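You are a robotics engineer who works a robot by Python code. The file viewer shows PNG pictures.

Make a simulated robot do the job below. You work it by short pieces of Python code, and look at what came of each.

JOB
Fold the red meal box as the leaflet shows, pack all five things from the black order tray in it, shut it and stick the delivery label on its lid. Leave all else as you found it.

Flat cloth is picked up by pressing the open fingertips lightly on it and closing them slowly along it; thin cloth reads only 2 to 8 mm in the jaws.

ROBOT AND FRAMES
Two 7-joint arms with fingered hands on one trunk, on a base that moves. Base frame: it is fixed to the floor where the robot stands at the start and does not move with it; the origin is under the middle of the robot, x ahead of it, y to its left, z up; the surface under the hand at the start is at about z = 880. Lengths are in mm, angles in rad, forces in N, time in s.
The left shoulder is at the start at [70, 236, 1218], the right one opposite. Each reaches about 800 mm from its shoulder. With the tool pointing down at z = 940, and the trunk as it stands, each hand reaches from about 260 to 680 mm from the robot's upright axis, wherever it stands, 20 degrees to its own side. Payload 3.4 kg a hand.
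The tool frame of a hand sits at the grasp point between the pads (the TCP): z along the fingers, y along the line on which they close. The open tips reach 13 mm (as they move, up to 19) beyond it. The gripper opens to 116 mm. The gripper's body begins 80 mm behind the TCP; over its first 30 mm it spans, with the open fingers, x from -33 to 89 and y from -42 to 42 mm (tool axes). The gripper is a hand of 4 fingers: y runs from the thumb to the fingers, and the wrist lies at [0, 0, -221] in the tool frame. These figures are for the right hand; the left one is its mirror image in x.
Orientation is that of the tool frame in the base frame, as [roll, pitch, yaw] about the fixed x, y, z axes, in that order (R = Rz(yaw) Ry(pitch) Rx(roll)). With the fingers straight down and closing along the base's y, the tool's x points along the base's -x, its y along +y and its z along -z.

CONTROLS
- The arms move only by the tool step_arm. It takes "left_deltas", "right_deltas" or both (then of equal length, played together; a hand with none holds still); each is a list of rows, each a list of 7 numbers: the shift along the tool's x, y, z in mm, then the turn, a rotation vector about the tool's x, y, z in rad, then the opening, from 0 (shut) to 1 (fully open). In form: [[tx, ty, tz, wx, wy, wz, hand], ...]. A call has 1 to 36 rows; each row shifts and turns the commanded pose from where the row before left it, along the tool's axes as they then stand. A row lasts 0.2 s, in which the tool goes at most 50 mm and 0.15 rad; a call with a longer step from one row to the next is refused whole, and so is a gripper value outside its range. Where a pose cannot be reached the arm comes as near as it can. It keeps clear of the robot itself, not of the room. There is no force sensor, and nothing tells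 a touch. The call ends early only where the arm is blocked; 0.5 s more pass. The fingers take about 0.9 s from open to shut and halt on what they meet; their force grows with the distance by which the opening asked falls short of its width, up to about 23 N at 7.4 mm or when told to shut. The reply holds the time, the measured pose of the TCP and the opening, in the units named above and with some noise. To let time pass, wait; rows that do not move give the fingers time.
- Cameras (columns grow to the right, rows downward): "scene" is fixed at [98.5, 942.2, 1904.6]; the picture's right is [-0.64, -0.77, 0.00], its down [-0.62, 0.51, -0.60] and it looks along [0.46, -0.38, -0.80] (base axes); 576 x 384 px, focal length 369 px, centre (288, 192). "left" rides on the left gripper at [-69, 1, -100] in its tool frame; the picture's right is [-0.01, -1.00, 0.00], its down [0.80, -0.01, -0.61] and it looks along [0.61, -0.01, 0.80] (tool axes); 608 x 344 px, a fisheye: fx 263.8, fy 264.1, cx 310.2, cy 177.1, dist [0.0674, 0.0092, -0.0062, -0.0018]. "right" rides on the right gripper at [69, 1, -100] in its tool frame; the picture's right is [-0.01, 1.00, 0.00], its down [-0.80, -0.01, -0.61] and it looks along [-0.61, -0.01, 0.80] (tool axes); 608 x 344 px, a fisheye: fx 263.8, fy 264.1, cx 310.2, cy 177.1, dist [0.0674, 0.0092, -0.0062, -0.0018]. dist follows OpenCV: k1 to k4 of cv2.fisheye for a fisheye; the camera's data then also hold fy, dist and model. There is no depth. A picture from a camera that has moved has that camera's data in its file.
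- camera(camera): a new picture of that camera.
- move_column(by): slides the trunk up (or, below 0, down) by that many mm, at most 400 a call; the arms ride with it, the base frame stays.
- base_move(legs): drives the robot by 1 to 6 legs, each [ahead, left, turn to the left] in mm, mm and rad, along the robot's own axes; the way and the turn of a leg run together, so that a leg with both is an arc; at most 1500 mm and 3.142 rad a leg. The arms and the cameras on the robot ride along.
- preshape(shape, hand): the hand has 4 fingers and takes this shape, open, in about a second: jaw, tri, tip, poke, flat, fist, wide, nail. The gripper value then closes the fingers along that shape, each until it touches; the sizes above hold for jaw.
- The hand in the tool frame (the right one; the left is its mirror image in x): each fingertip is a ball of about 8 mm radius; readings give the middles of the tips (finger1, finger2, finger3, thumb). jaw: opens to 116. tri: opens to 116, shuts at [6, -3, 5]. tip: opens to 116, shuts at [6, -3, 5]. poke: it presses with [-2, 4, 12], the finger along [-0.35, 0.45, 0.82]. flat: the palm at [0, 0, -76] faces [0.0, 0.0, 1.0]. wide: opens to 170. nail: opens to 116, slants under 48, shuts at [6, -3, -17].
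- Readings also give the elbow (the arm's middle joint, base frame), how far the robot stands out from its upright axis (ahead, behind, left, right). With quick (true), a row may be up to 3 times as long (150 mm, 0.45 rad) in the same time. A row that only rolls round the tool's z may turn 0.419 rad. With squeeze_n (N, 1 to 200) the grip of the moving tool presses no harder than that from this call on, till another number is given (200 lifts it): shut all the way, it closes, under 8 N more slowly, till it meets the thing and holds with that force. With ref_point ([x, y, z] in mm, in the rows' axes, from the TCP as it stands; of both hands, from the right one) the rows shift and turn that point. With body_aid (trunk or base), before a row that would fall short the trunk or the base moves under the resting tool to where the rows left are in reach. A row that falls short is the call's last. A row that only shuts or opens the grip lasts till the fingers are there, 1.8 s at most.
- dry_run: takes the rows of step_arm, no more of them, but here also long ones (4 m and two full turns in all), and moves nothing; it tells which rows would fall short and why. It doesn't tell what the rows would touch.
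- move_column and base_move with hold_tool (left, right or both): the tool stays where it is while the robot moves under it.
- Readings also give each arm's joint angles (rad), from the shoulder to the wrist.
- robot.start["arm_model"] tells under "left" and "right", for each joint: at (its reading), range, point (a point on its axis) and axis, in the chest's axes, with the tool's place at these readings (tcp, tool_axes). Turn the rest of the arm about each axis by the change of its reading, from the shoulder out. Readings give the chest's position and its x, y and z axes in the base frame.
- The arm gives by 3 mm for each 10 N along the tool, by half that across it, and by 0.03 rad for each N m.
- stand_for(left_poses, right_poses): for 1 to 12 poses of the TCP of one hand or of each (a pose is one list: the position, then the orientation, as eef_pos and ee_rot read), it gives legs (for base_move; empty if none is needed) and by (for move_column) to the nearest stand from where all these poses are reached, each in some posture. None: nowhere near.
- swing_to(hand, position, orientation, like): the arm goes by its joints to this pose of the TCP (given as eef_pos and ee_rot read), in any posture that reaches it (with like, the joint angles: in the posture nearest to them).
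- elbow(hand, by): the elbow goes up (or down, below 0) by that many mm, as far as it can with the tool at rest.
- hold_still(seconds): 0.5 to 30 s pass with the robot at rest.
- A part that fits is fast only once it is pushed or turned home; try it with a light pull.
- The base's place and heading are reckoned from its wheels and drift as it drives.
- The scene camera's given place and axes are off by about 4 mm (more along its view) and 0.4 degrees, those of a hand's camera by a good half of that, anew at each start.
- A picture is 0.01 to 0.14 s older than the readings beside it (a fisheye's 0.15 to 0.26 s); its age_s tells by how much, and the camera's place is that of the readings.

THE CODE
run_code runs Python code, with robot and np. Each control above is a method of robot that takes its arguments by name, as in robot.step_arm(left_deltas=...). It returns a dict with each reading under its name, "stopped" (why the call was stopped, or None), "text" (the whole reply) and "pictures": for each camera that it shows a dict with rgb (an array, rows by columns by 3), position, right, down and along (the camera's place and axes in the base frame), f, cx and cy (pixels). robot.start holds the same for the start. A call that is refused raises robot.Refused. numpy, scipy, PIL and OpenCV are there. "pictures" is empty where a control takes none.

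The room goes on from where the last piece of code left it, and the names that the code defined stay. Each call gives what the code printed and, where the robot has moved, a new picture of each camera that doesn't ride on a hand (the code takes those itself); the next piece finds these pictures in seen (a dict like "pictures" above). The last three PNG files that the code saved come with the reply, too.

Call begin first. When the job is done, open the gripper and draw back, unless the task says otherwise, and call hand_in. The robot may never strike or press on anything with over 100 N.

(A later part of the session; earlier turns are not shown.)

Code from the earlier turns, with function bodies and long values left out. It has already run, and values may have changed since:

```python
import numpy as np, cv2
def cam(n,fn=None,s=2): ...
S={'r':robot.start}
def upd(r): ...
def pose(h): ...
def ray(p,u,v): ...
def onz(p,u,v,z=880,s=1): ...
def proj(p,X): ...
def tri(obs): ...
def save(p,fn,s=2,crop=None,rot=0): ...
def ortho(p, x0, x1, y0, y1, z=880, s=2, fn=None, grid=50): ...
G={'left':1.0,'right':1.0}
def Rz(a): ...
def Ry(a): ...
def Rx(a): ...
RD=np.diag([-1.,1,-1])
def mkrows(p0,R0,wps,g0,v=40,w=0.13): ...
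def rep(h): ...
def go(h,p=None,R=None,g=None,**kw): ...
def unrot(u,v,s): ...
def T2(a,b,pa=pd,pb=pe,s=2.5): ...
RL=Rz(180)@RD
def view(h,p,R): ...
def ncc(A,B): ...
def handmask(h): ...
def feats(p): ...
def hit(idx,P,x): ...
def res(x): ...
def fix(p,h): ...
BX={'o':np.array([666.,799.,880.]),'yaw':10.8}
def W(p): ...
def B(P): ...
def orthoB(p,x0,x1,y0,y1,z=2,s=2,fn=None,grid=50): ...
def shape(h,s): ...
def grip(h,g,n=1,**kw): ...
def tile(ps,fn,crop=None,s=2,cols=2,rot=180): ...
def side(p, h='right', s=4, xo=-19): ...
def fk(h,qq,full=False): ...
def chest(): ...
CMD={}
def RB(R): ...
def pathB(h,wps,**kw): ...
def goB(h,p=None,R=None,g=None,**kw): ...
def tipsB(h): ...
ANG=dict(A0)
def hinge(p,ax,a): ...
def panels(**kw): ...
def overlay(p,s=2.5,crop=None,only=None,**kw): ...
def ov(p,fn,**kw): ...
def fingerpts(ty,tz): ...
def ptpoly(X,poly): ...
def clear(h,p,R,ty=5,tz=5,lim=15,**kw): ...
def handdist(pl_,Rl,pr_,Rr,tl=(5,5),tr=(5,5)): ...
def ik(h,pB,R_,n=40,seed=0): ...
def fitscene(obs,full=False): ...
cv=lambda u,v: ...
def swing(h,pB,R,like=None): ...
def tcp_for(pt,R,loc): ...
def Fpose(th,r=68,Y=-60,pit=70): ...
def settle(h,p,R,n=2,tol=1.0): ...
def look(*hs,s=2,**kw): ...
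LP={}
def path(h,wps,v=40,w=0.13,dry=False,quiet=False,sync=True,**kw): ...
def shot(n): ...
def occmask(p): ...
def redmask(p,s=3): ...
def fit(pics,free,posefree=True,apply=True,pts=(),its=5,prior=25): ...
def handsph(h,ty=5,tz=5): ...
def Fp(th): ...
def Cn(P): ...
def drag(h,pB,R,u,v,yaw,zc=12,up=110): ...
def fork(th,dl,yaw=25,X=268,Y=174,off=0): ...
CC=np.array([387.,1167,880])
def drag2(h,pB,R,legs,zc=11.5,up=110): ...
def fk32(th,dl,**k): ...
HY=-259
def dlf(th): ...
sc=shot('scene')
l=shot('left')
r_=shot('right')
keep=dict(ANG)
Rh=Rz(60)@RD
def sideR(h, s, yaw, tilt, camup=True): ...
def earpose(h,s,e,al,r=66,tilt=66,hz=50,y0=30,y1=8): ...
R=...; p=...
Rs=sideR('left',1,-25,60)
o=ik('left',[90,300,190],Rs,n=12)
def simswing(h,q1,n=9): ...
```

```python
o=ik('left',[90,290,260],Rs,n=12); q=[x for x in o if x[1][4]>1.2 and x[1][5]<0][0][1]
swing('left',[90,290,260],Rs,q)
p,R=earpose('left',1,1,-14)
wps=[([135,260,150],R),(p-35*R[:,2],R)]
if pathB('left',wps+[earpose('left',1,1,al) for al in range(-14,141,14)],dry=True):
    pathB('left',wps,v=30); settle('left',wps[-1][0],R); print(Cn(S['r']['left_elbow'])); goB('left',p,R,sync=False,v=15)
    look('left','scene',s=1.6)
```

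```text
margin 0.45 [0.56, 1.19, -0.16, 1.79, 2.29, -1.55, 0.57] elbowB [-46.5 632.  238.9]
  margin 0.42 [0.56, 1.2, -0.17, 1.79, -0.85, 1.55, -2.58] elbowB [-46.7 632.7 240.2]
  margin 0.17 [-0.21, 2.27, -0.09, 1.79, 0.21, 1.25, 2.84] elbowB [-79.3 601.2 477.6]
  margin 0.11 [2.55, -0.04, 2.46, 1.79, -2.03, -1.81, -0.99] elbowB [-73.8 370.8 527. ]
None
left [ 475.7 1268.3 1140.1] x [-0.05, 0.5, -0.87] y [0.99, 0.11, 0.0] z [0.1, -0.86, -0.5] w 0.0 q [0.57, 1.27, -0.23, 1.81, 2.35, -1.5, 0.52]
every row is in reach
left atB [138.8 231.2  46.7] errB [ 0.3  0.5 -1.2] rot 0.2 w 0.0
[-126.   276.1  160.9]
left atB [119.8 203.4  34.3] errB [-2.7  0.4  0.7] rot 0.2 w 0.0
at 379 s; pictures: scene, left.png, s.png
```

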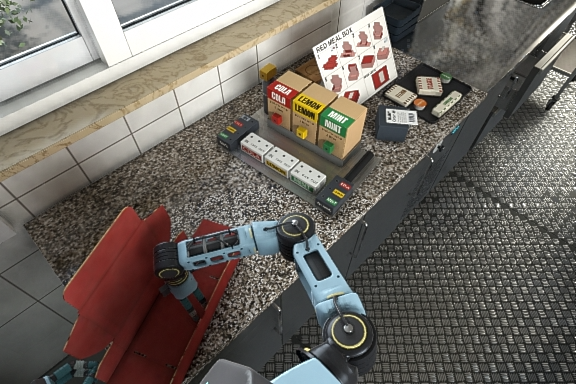

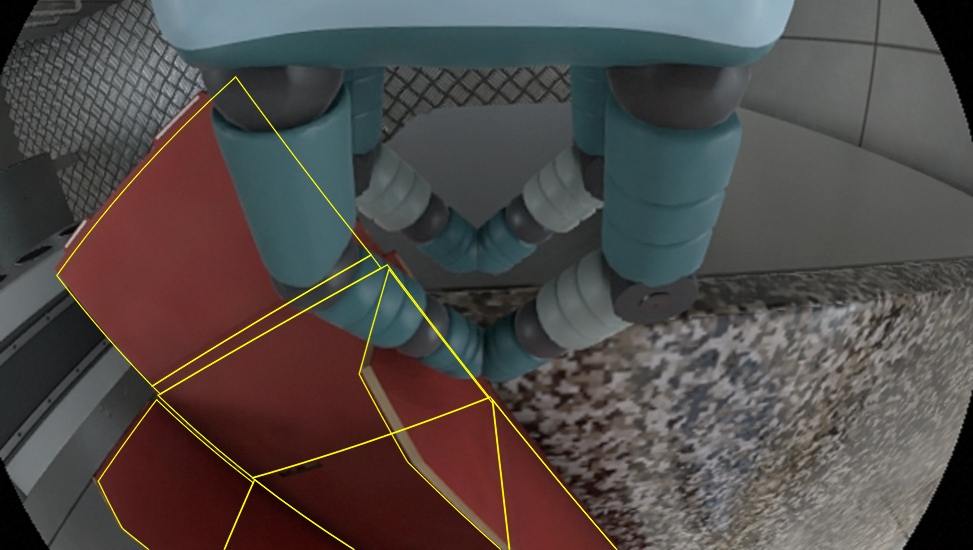

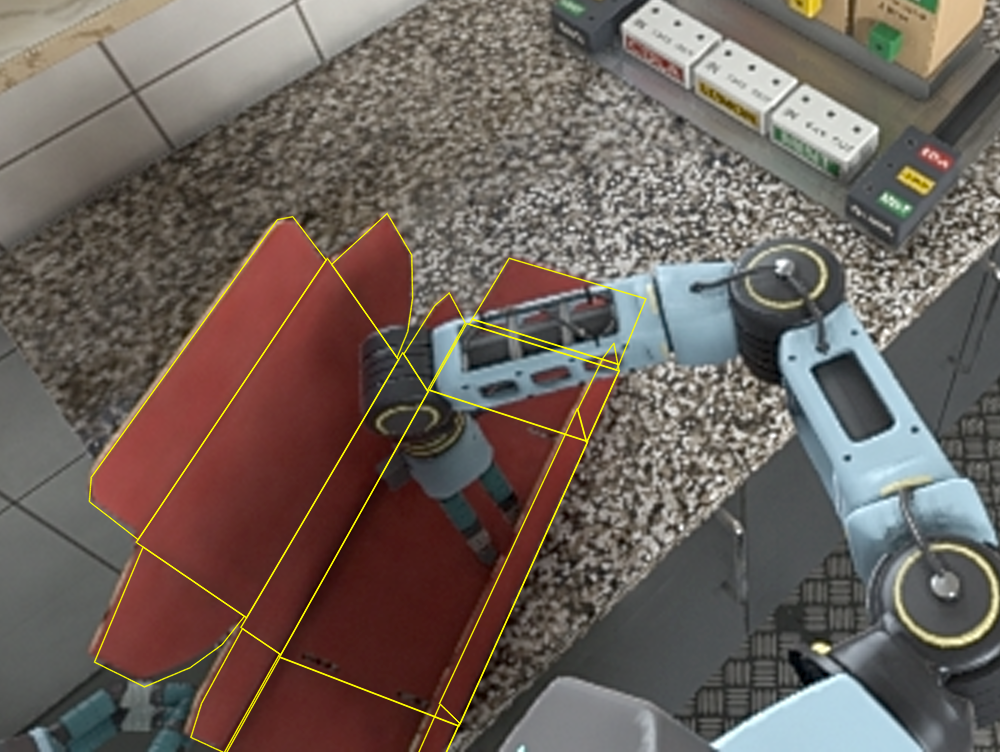

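```python
pathB('left',[earpose('left',1,1,al) for al in range(0,71,10)],sync=False,v=8)
ov(shot('left'),'a.png',s=1.6,BL=70)
pathB('left',[earpose('left',1,1,al) for al in range(80,141,10)],sync=False,v=8)
look('left','scene',s=1.6,BL=140)
```

```text
left atB [ 31.8 177.1  40.2] errB [-1.2  0.9  1. ] rot 0.3 w 0.0
left atB [ 37.2 100.1  41.9] errB [-0.1  0.5  3.2] rot 0.4 w 0.0
at 386 s; pictures: scene, a.png, left.png, s.png
```

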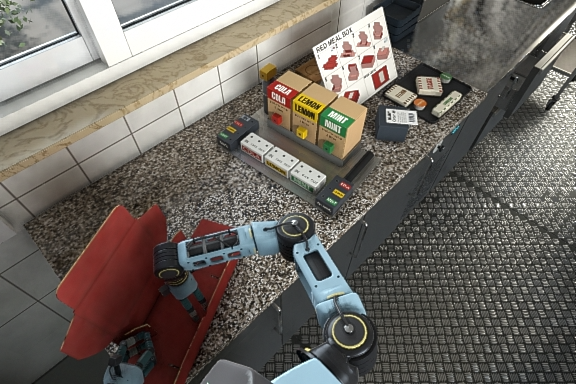

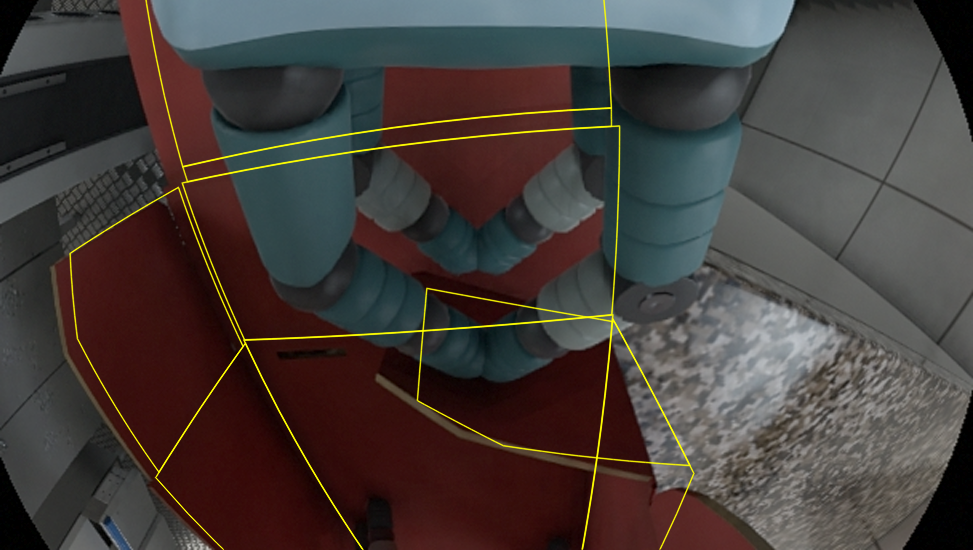

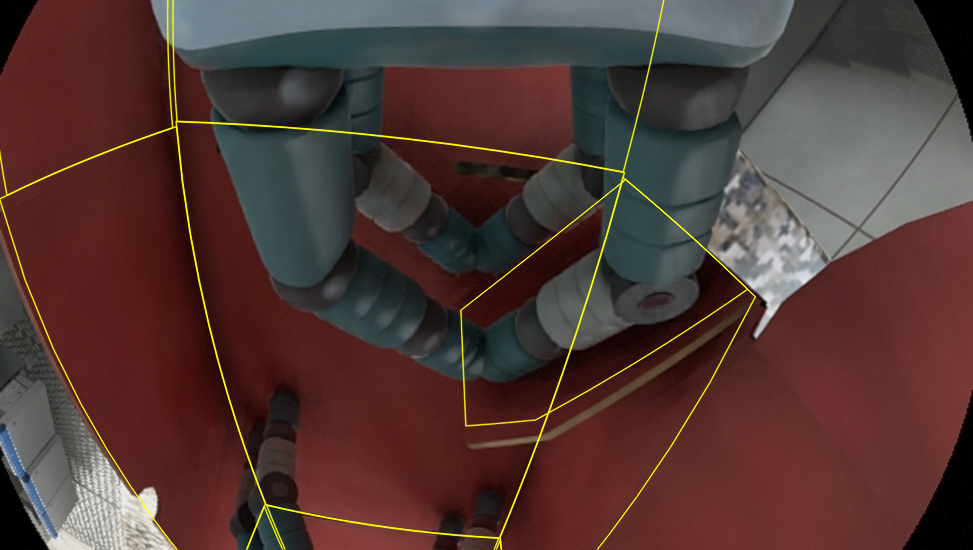

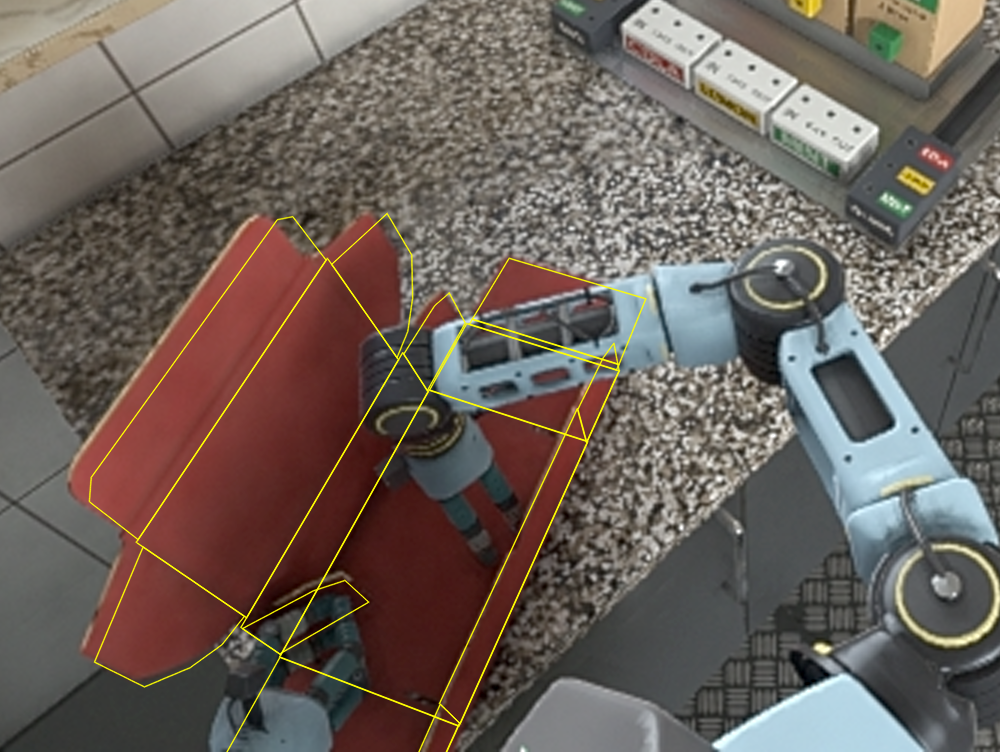

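```python
pathB('left',[earpose('left',1,1,al) for al in (128,115,100,85)],sync=False,v=12)
pathB('left',[([15,200,55],None),([0,215,110],sideR('left',1,0,75),1)],sync=False)
upd(robot.hold_still(seconds=.5))
look('left','scene',s=2,BL=98)
```

```text
left atB [ 24.5 158.2  42. ] errB [-0.4 -1.8  2.4] rot 0.3 w 0.0
left atB [  0.5 213.6 111.1] errB [ 0.5 -1.4  1.1] rot 0.1 w 108.7
at 391 s; pictures: scene, left.png, s.png
```

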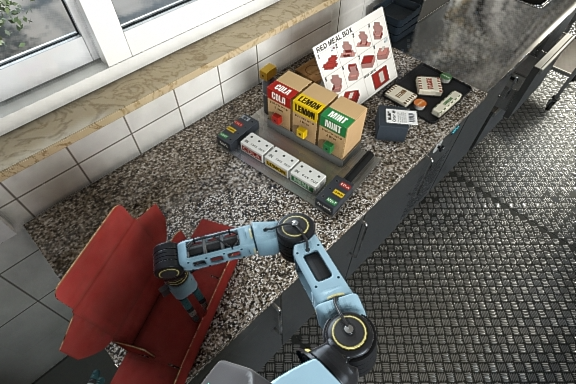

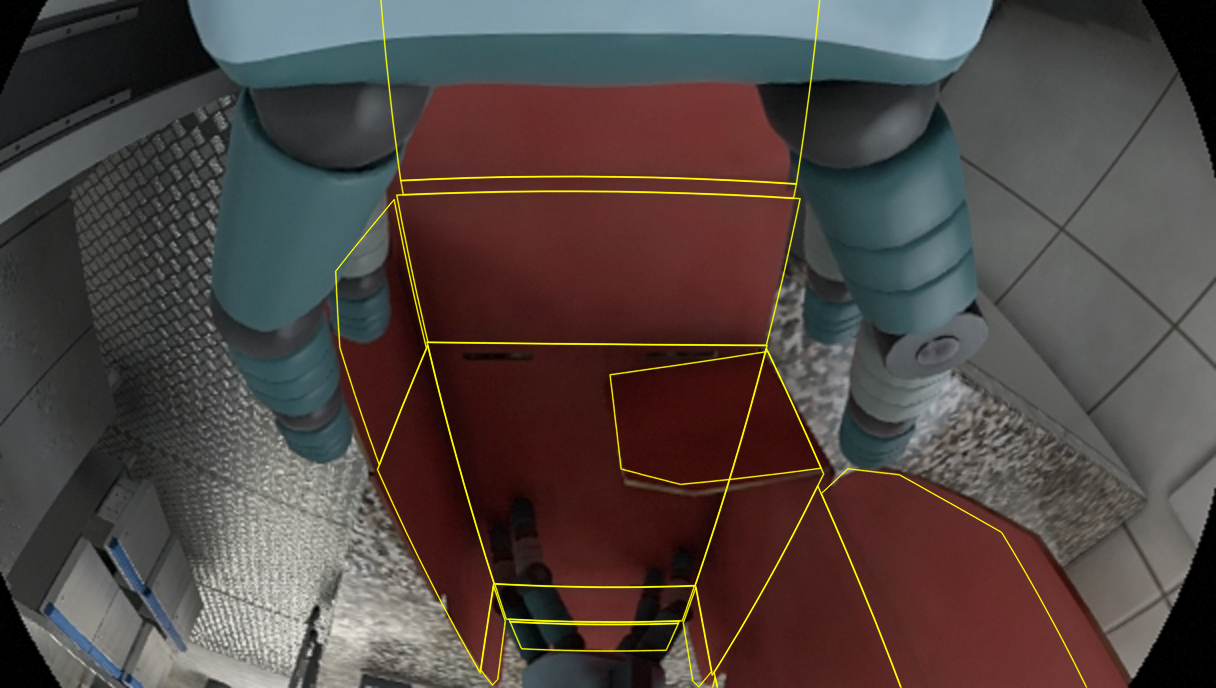

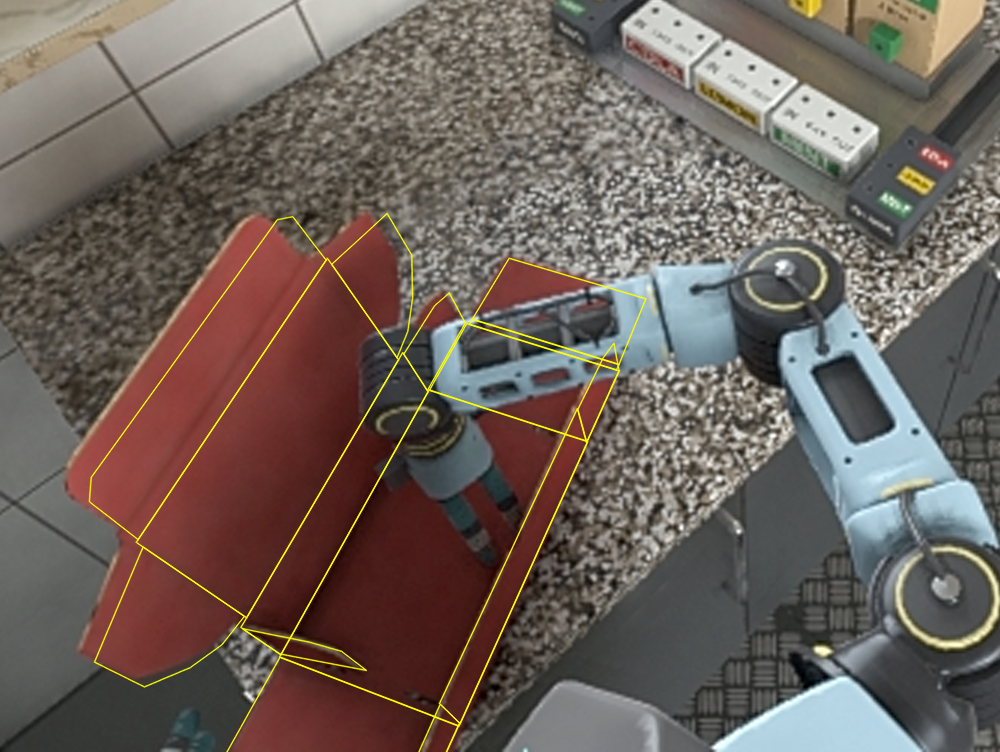

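```python
ANG['BL']=100
goB('right',[0,-50,30],sync=False,v=15,quiet=True)
r=upd(robot.move_column(by=130,hold_tool='both')); print(r['stopped'],Cn(chest()[0]))
fit([shot('left'),shot('right'),shot('scene')],['F','Bk','lid'],its=7)
goB('right',[-5,-50,28],Rh,quiet=True); settle('right',[-5,-50,28],Rh); goB('right',[-5,-50,11.5],sync=False,v=8)
ep=lambda al: earpose('left',1,-1,al,y0=24,y1=0)
p,R=ep(-16)
wps=[([-60,260,100],None,0),([-135,245,70],R),(p-35*R[:,2],R)]
if pathB('left',wps+[ep(al) for al in range(-16,141,13)],dry=True):
    pathB('left',wps,v=30); settle('left',wps[-1][0],R); print(Cn(S['r']['left_elbow'])); goB('left',p,R,sync=False,v=15)
    look('left',s=1.6)
```

```text
None [-324.6 -148.   441.7]
fit d [ 1.9 -2.   1.4] {'F': '84.9±0.4', 'Bk': '82.6±0.7', 'lid': '-1.3±0.9'} n [71, 32, 79] med 0.78
right atB [ -5.4 -50.7  14.5] errB [-0.4 -0.7  3. ] rot 0.1 w 116.0
every row is in reach
left atB [-139.   230.9   48.1] errB [-1.4 -0.9  1.1] rot 0.4 w 39.9
[-454.4  211.6  293.3]
left atB [-124.2  201.7   32. ] errB [ 0.4 -1.  -0.7] rot 0.4 w 0.0
at 402 s; pictures: scene, left.png
```

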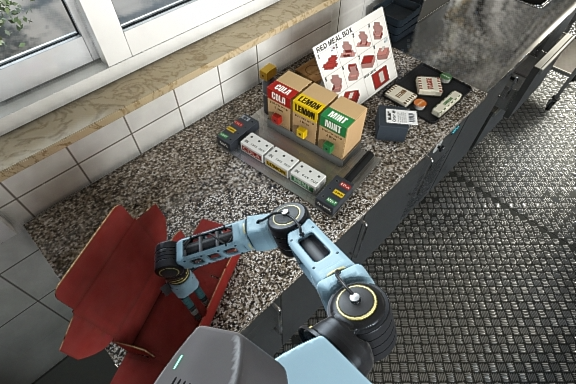

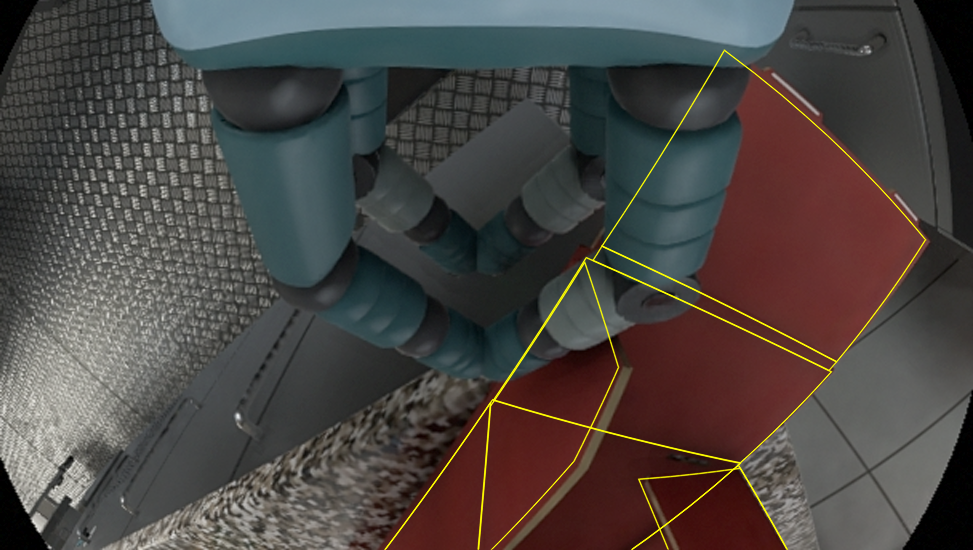

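```python
ANG['F']=88
pathB('left',[ep(al) for al in list(range(-10,131,10))+[137]],sync=False,v=8)
ov(shot('left'),'a.png',s=1.6,FL=137)
pathB('left',[ep(al) for al in (125,112,100,85)],sync=False,v=12)
pathB('left',[([-15,200,55],None),([0,215,110],sideR('left',1,0,75),1)],sync=False)
upd(robot.hold_still(seconds=.5)); ANG['FL']=96
look('left',s=2)
```

```text
left atB [-34.1 101.8  36.7] errB [ 1.1 -0.7 -0.6] rot 0.2 w 0.0
left atB [-23.4 157.5  36.4] errB [ 1.1 -2.5 -1.3] rot 0.5 w 0.0
left atB [  0.7 214.4 109.8] errB [ 0.7 -0.6 -0.2] rot 0.5 w 111.0
at 413 s; pictures: scene, a.png, left.png
```

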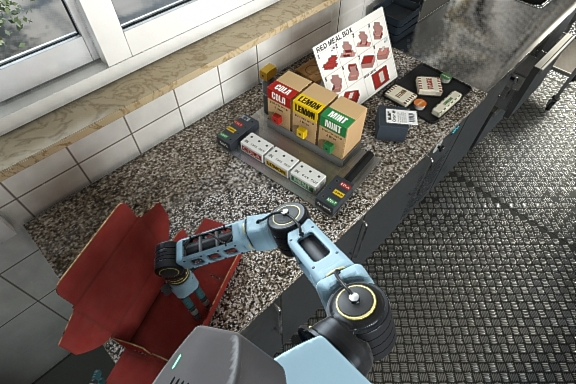

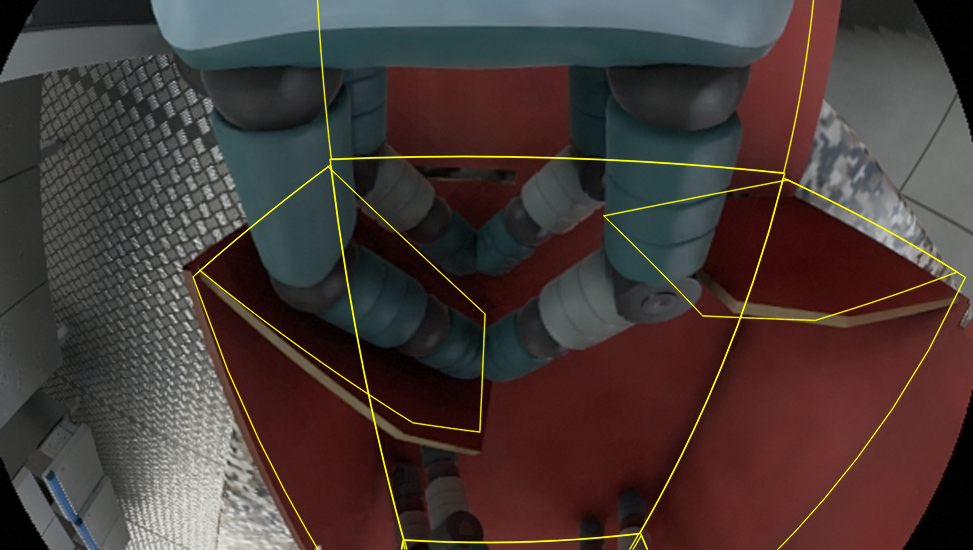

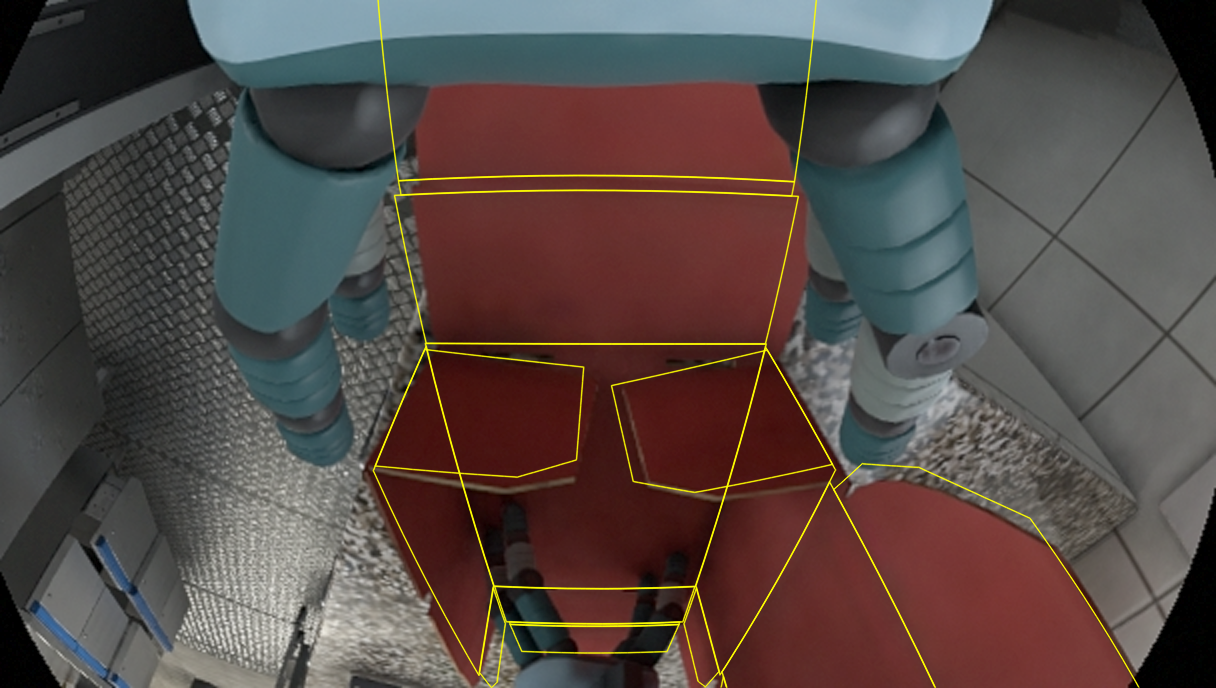

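```python
goB('right',[-5,-50,40],sync=False,v=15,quiet=True)
pathB('right',[([-5,-50,135],Rh),([-10,-250,150],Rz(70)@RD)],quiet=True)
pathB('left',[([-20,260,170],sideR('left',1,0,50))],quiet=True)
upd(robot.hold_still(seconds=.5))
ANG.update(BL=101,FL=99,F=84,Bk=83)
fit([shot('left'),shot('right')],['F','Bk','lid'],its=7); look('left','right',s=1.6); rep('left'); print(Cn(BX['o']),BX['yaw'])
for yw in(0,90,-90,180): print(yw); ik('left',[0,30,15],Rz(yw)@RL,n=6)
```

```text
fit d [ 0.4 -0.5 -2.9] {'F': '81.3±0.3', 'Bk': '80.2±0.3', 'lid': '2.3±0.5'} n [148, 99] med 0.79
left [ 393.6 1180.2 1048.6] x [-0.35, 0.54, -0.77] y [0.84, 0.54, -0.0] z [0.41, -0.65, -0.64] w 116.0 q [-0.32, 1.92, -0.4, 2.5, 2.59, -0.01, 0.12]
[ 148.9 -207.1    0. ] 29.816443394486285
0
  margin 0.46 [1.08, 0.06, -1.57, 1.14, 1.13, -1.35, -0.01] elbowB [-28.8 323.1 315.7]
  margin 0.00 [0.84, 0.02, -1.2, 1.14, -2.37, 1.53, 3.0] elbowB [-61.9 326.7 269.8]
90
  margin 0.45 [1.19, 0.05, -1.73, 1.14, -1.85, 1.25, -1.54] elbowB [-20.1 316.5 338.5]
-90
  margin 0.46 [1.09, 0.06, -1.58, 1.14, 1.15, -1.34, -1.58] elbowB [-28.  322.7 317.6]
  margin 0.46 [1.18, 0.05, -1.72, 1.14, -1.86, 1.26, 1.59] elbowB [-20.6 317.2 336.9]
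180
  margin 0.46 [1.19, 0.05, -1.73, 1.14, -1.86, 1.26, 0.02] elbowB [-20.3 316.8 337.8]
  margin 0.17 [0.65, -0.1, -0.87, 1.14, 0.42, -1.64, 2.83] elbowB [-104.   316.5  240.2]
at 419 s; pictures: scene, left.png, right.png
```

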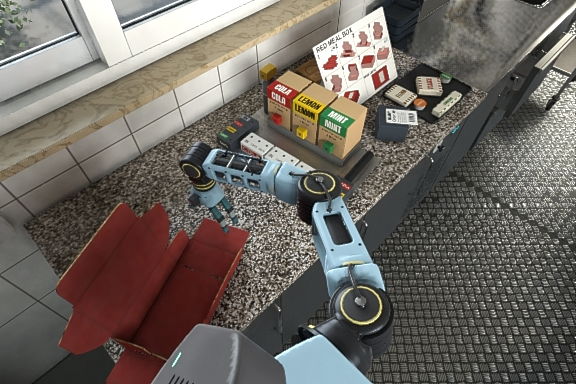

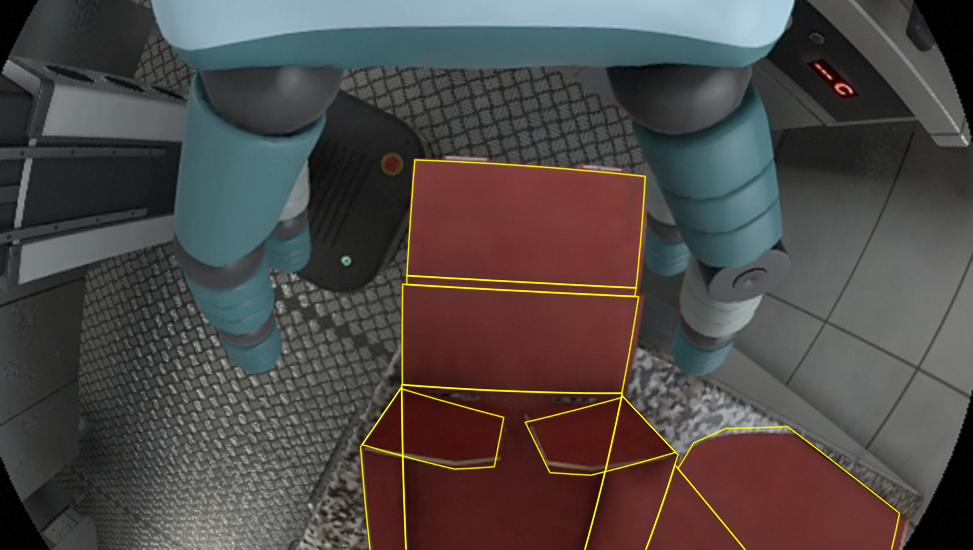

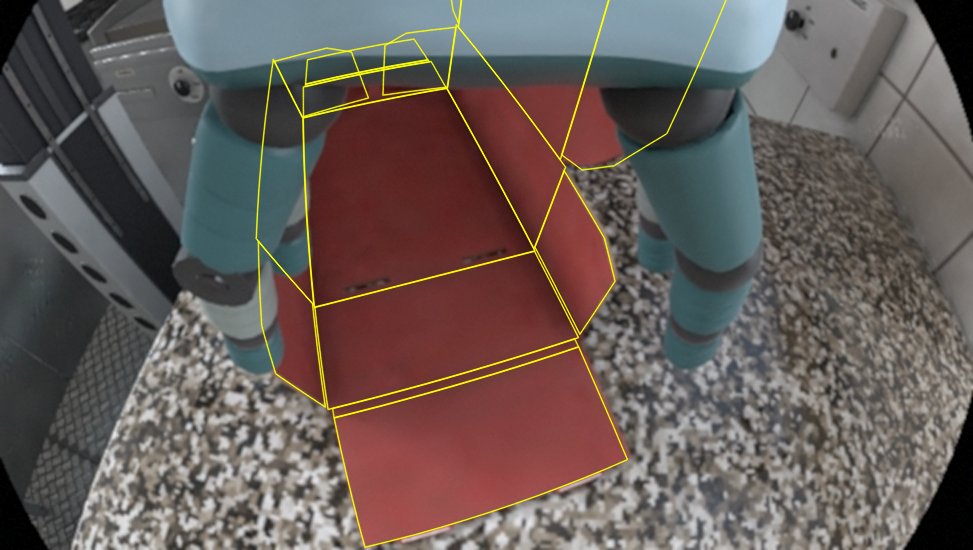

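```python
def both(wl,wr,v=12,w=.05,sync=False,quiet=False):
    # equal-length waypoint lists in world coordinates
    st={h:(pose(h) if sync or h not in CMD else CMD[h]) for h in('left','right')};g=dict(G);rows={'left':[],'right':[]}
    for a,b in zip(wl,wr):
        n=max(len(mkrows(*st[h],[x],g[h],v,w)[0]) for h,x in(('left',a),('right',b)))
        for h,x in(('left',a),('right',b)):
            x=list(x)+[None]*(3-len(x)); rr,p,R,g[h]=mkrows(*st[h],[(x[0],x[1],x[2],n)],g[h],v,w); rows[h]+=rr; st[h]=(p,R)
    for i in range(0,len(rows['left']),36):
        kw={h+'_deltas':rows[h][i:i+36] for h in rows}; d=robot.dry_run(**kw)['text'].split('\n')[0]
        if not d.startswith('every'): raise RuntimeError('not run (chunk %d): '%i+d[:400])
        r=upd(robot.step_arm(**kw))
        if r['stopped']: print('STOPPED',r['stopped']); break
    for h in rows:
        G[h]=g[h];CMD[h]=st[h]
        if not quiet: print(h,'atB',B(pose(h)[0]),'errB',(pose(h)[0]-st[h][0])@Rz(BX['yaw']),'w',r[h+'_width'])
def bothB(wl,wr,**kw):
    cvt=lambda ws:[tuple([None if w[0] is None else W(w[0]),None if len(w)<2 or w[1] is None else RB(w[1])]+list(w[2:])) for w in ws]
    both(cvt(wl),cvt(wr),**kw)
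def dragboth(pl_,Rl,pr_,Rr,u,v,yaw,zc=12):
    o0,y0=BX['o'].copy(),BX['yaw'];o1=CC+Rz(4.8)@np.array([u,v,0.]);n=max(1,int(abs(yaw+4.8-y0)/5));wl=[];wr=[]
    for f in np.linspace(0,1,n+1)[1:]:
        BX['o']=o0+(o1-o0)*f;BX['yaw']=y0+(yaw+4.8-y0)*f;wl.append((W([*pl_,zc]),RB(Rl)));wr.append((W([*pr_,zc]),RB(Rr)))
    both(wl,wr,v=14)
def press(h,xy,R,zc=12):
    goB(h,[*xy,28],R,quiet=True); settle(h,[*xy,28],R); goB(h,[*xy,zc],sync=False,v=8)
Rl=Rz(10)@RL; Rr=Rz(80)@RD
pathB('left',[([-10,150,150],sideR('left',1,20,20)),([0,25,140],Rl)],v=35)
press('left',[0,25],Rl); press('right',[0,-250],Rr)
dragboth([0,25],Rl,[0,-250],Rr,150,-215,-27)
```

```text
left atB [  2.6  25.1 140.6] errB [2.6 0.1 0.6] rot 0.5 w 116.0
left atB [ 0.6 24.1 14.3] errB [ 0.6 -0.9  2.3] rot 0.4 w 116.0
Traceback (most recent call last):
  File "code64", line 26, in press
    goB(h,[*xy,28],R,quiet=True); settle(h,[*xy,28],R); goB(h,[*xy,zc],sync=False,v=8)
    ~~~^^^^^^^^^^^^^^^^^^^^^^^^^
  File "code22", line 19, in goB
    def goB(h,p=None,R=None,g=None,**kw): return pathB(h,[(p,R,g)],**kw)
                                                 ~~~~~^^^^^^^^^^^^^^^^^^
  File "code22", line 18, in pathB
    return path(h,[tuple([None if w[0] is None else W(w[0]),None if len(w)<2 or w[1] is None else RB(w[1])]+list(w[2:])) for w in wps],**kw)
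  File "code37", line 12, in path
    if not d.startswith('every') and not kw.get('body_aid'): raise RuntimeError('not run (chunk %d): '%i+d[:400])
                                                             ^^^^^^^^^^^^^^^^^^^^^^^^^^^^^^^^^^^^^^^^^^^^^^^^^^^^
RuntimeError: not run (chunk 0): right hand would fall short: row 4 (row 4: joint 7 at its end (1 is at the shoulder); short by 16.0 mm and 0.017 rad; another posture of the arm reaches the last pose; with body_aid the robot looks for a place from which the rows are in reach)
at 429 s; pictures: scene
```

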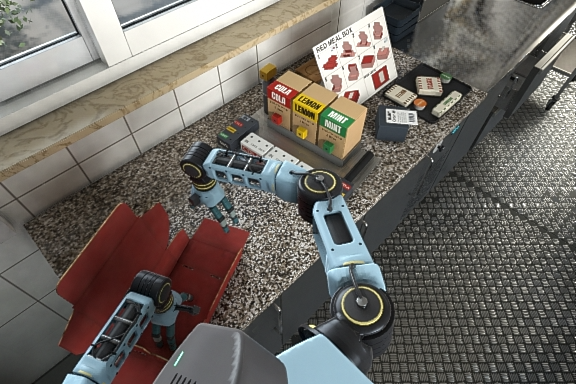

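```python
Rr=Rz(50)@RD
goB('right',[0,-234,120],Rr,quiet=True)
press('right',[0,-234],Rr)
dragboth([0,25],Rl,[0,-234],Rr,150,-215,-27)
```

```text
right atB [  -1.  -235.    14.6] errB [-1.  -1.   2.6] rot 0.5 w 116.0
left atB [-0.9 24.3 15.4] errB [-0.9 -0.7  3.4] w 115.4
right atB [   2.6 -232.7   12.9] errB [2.6 1.3 0.9] w 115.3
at 440 s; pictures: scene
```

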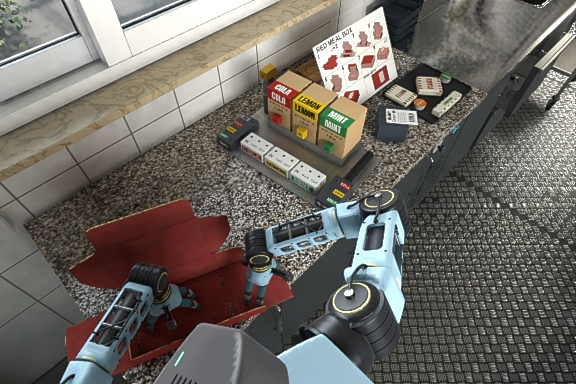

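```python
bothB([([0,25,45],Rl)],[([0,-234,45],Rr)],v=15,quiet=True)
bothB([([-10,25,170],Rl)],[([-10,-234,170],Rr)],v=35,quiet=True)
pathB('left',[([-120,200,220],Rz(-10)@RL)],quiet=True)
pathB('right',[([-20,-150,200],Rz(50)@RD)],quiet=True)
r=upd(robot.base_move(legs=[[-15,-150,0]],hold_tool='both')); print(r['stopped'],Cn([*r['robot x, y, heading'][:2],880]),r['robot x, y, heading'])
pathB('left',[([-60,170,200],Rz(-40)@Ry(10)@RL)],quiet=True)
pathB('right',[([-30,-250,190],Rz(60)@Ry(15)@RD)],quiet=True)
upd(robot.hold_still(seconds=.5))
fit([shot('left'),shot('right')],['F','Bk','lid'],its=7); look('left','right',s=1.6); print(Cn(BX['o']),BX['yaw'])
def orthoC(p,x0,x1,y0,y1,z=0,s=2,fn=None,grid=50):
    k=dict(BX);BX['o']=CC;BX['yaw']=4.8;im=orthoB(p,x0,x1,y0,y1,z,s,fn,grid);BX.update(k);return im
tile([{'rgb':orthoC(LP['right'],-100,300,-750,-250,0,1.6)},{'rgb':orthoC(LP['left'],-100,300,-400,100,0,1.6)}],'a.png',s=1)
```

```text
None [-340.7 -299.9    0. ] [72.6, 839.6, 0.089]
fit d [-5.7 -1.3  5.2] {'F': '82.0±0.3', 'Bk': '83.0±0.3', 'lid': '-4.2±2.9'} n [130, 118] med 0.65
[ 144.3 -213.5    0. ] -17.040950466076204
at 455 s; pictures: scene, left.png, right.png, a.png
```

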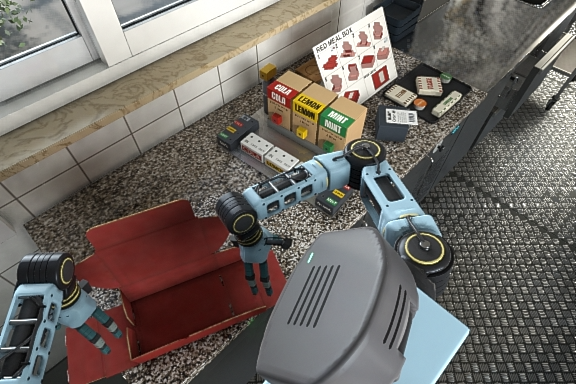

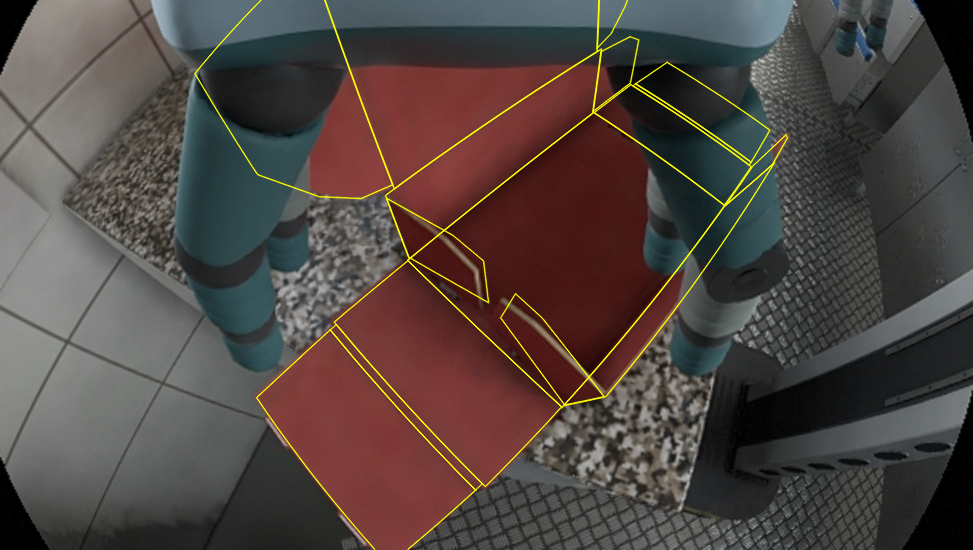

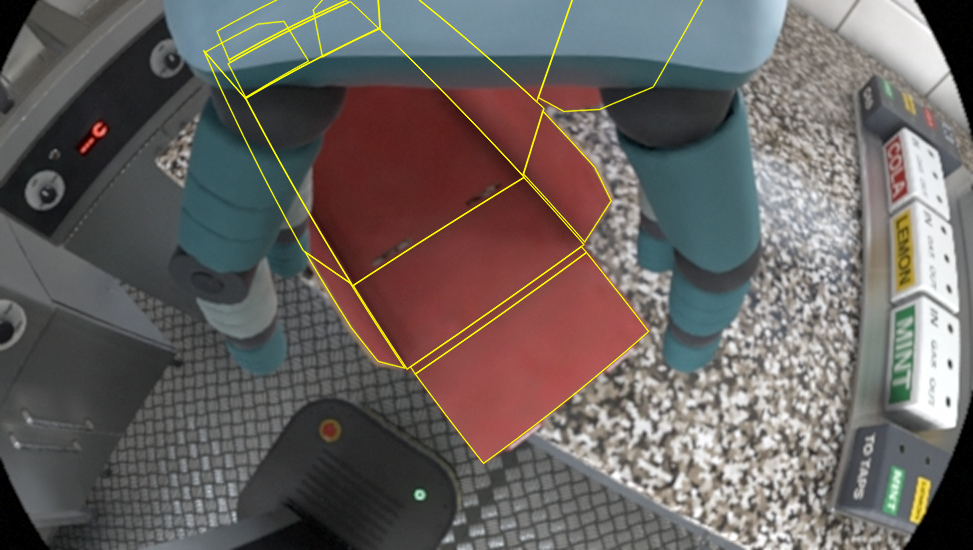

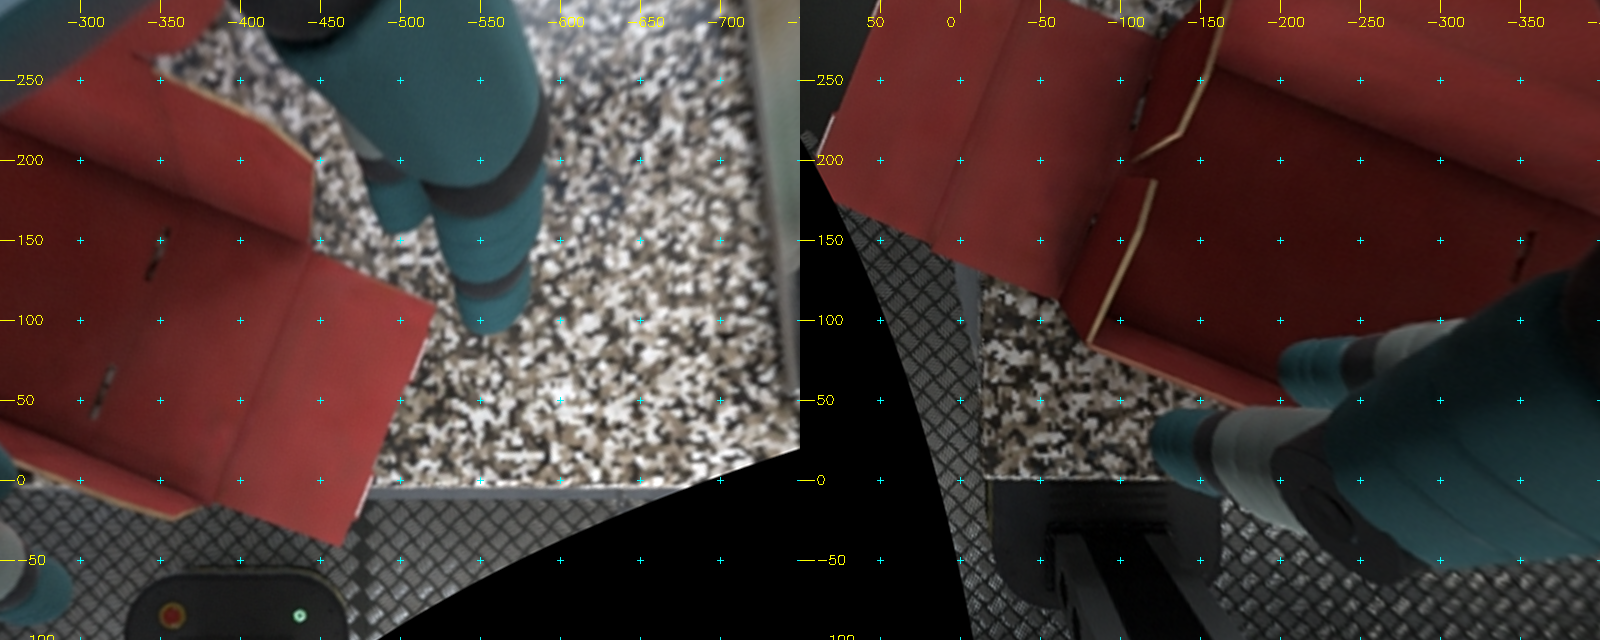

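```python
CC=CC+Rz(4.8)@np.array([-2,-14,0.]); ANG.update(BL=96,FL=95,lid=0)
Rl=Rz(-45)@RL
pathB('left',[([-5,40,160],Rl)],quiet=True); press('left',[-5,40],Rl,11.5)
eb=lambda al: earpose('right',-1,1,al,y0=30,y1=6,hz=48)
ef=lambda al: earpose('right',-1,-1,al,y0=24,y1=0,hz=48)
rep('right')
for f in (eb,ef):
    for al in(-14,140):
        p,R=f(al); print(al,p,Cn(W(p-221*R[:,2])),'hd %.0f'%handdist([-5,40,15],Rl,p,R,(66,5),(5,5))); o=ik('right',p,R,n=8)
p,R=eb(-14)
wps=[([30,-270,190],sideR('right',-1,-10,20),0),([135,-260,150],R),(p-35*R[:,2],R)]
print(np.round(sideR('right',-1,-10,20),2), np.round(Rz(BX['yaw']).T@pose('right')[1],2))
pathB('right',wps+[eb(al) for al in range(-14,141,22)],dry=True,v=50,w=.15)
```

```text
left atB [-3.5 39.6 15.3] errB [ 1.5 -0.4  3.8] rot 0.7 w 115.4
right [ 432.4  745.5 1070.9] x [-0.76, -0.59, 0.26] y [-0.61, 0.79, 0.0] z [-0.21, -0.16, -0.97] w 115.4 q [1.37, 0.66, -1.48, 2.01, 1.6, -1.8, -0.78]
-14 [ 124.9 -203.    29.9] [ 215.4 -634.3  119.8] hd 210
140 [ 40.6 -99.7  39.3] [  52.6 -485.7  129.2] hd 82
  margin 0.81 [0.94, 0.74, -1.76, 1.56, 0.77, 0.16, 1.81] elbowB [ -41.9 -541.3  306.6]
  margin 0.76 [0.09, 0.36, -0.48, 1.56, 1.37, -0.69, 0.39] elbowB [-189.8 -515.7  184.2]
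  margin 0.28 [0.27, 0.57, -0.81, 1.56, -1.53, 0.45, -2.72] elbowB [-140.4 -546.3  214.2]
-14 [-124.6 -203.6   29.3] [-189.9 -482.8  119.2] hd 178
  margin 0.40 [-0.72, 0.55, -0.46, 2.11, -2.34, 0.12, -2.34] elbowB [-344.1 -630.4  243.9]
  margin 0.40 [-0.06, 0.99, -1.23, 2.11, 1.92, 0.47, 0.1] elbowB [-187.7 -654.1  267.6]
  margin 0.40 [-0.67, 0.62, -0.52, 2.11, 0.24, -0.09, 1.42] elbowB [-325.7 -639.2  245.4]
  margin 0.13 [0.47, 1.0, -1.82, 2.11, -1.19, -0.72, -2.87] elbowB [-119.7 -628.8  285.3]
140 [-42.9 -99.8  40.1] [  -5.7 -463.6  130. ] hd 59
  margin 0.76 [0.79, 0.79, -1.67, 1.76, 0.9, 0.07, 1.51] elbowB [ -62.9 -561.6  288.9]
  margin 0.76 [-0.07, 0.4, -0.53, 1.76, 1.3, -0.69, 0.41] elbowB [-225.2 -540.5  183.1]
  margin 0.37 [0.3, 0.71, -1.06, 1.76, -1.55, 0.29, -2.63] elbowB [-133.1 -574.8  232.1]
[[-0.2  1.  -0.1]
 [ 0.9  0.2  0.3]
 [ 0.3  0.  -0.9]] [[-0.6 -0.8 -0.1]
 [-0.8  0.6 -0.2]
 [ 0.3  0.  -1. ]]
right hand would fall short: row 25 (row 25: the arm is stretched; short by 26.0 mm and 0.0 rad; another posture of the arm reaches the last pose; with body_aid the robot looks for a place from which the rows are in reach)
at 462 s; pictures: scene
```

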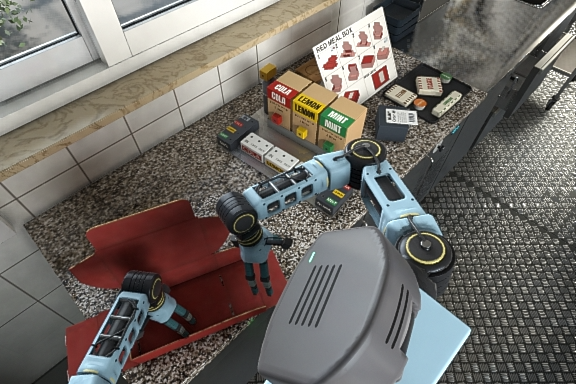

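```python
goB('left',[-5,40,32],sync=False,v=15,quiet=True)
r=upd(robot.move_column(by=-130,hold_tool='both')); print(r['stopped'],Cn(chest()[0]))
press('left',[-5,40],Rl,11.5)
p,R=eb(-14)
goB('right',[10,-280,190],Rz(-20)@RD,0)
wps=[([30,-280,180],sideR('right',-1,-10,20),0),([135,-260,140],R),(p-35*R[:,2],R)]
if pathB('right',wps+[eb(al) for al in range(-14,141,22)],dry=True,v=50,w=.15):
    pathB('right',wps,v=30); settle('right',wps[-1][0],R); print(Cn(S['r']['right_elbow'])); goB('right',p,R,sync=False,v=15); rep('right')
    look('right',s=1.6)
```

```text
None [-336.9 -286.3  313.1]
left atB [-5.  39.5 14.8] errB [ 0.  -0.5  3.3] rot 0.3 w 116.2
right atB [  10.6 -279.7  191. ] errB [0.6 0.3 1. ] rot 0.3 w 0.4
every row is in reach
right atB [ 143.4 -231.8   44.9] errB [ 2.5 -1.1  0.8] rot 0.4 w 0.0
[ -75.8 -690.9  221.6]
right atB [ 124.4 -201.4   28.9] errB [-0.5  1.6 -1. ] rot 0.3 w 0.0
right [608.6 737.3 908.9] x [-0.09, 0.4, 0.91] y [0.97, 0.23, -0.0] z [-0.21, 0.89, -0.41] w 0.0 q [1.04, 0.73, -1.28, 1.02, 2.46, -1.35, -0.2]
at 480 s; pictures: scene, right.png
```

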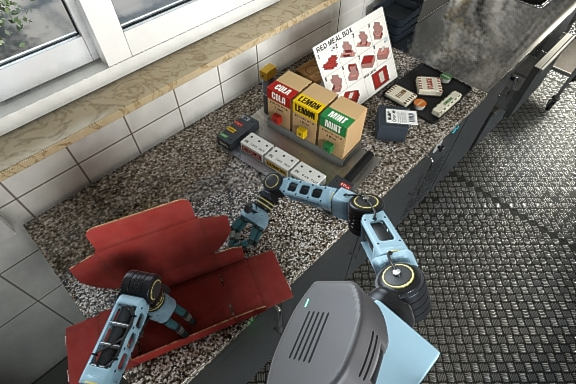

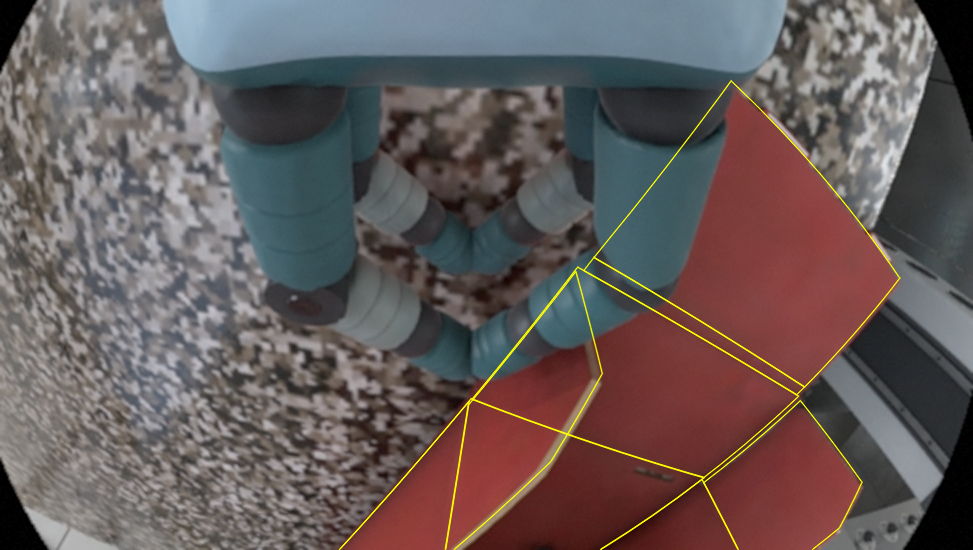

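```python
eb=lambda al: earpose('right',-1,1,al,y0=30,y1=6,hz=np.interp(al,[0,70],[54,46]))
pathB('right',[eb(al) for al in [-14]+list(range(0,131,10))+[137]],sync=False,v=8)
ov(shot('right'),'a.png',s=1.6,BR=137)
pathB('right',[eb(al) for al in (125,112,100,85)],sync=False,v=12)
pathB('right',[([15,-200,55],None),([0,-225,100],sideR('right',-1,0,75),1)],sync=False)
upd(robot.hold_still(seconds=.5)); ANG['BR']=96
look('right',s=1.6); rep('right')
```

```text
right atB [  35.5 -101.5   37.6] errB [-2.6  1.   0. ] rot 0.4 w 0.0
right atB [  26.2 -158.4   38.5] errB [-1.8  1.6 -0.5] rot 0.2 w 0.0
right atB [  -1.8 -222.9  100.7] errB [-1.8  2.1  0.7] rot 0.4 w 113.3
right [481.7 753.8 980.7] x [0.08, 0.25, 0.97] y [0.96, -0.29, -0.0] z [0.28, 0.92, -0.26] w 116.0 q [0.45, 1.46, -0.98, 2.24, 2.87, -0.36, -0.26]
at 492 s; pictures: scene, a.png, right.png
```

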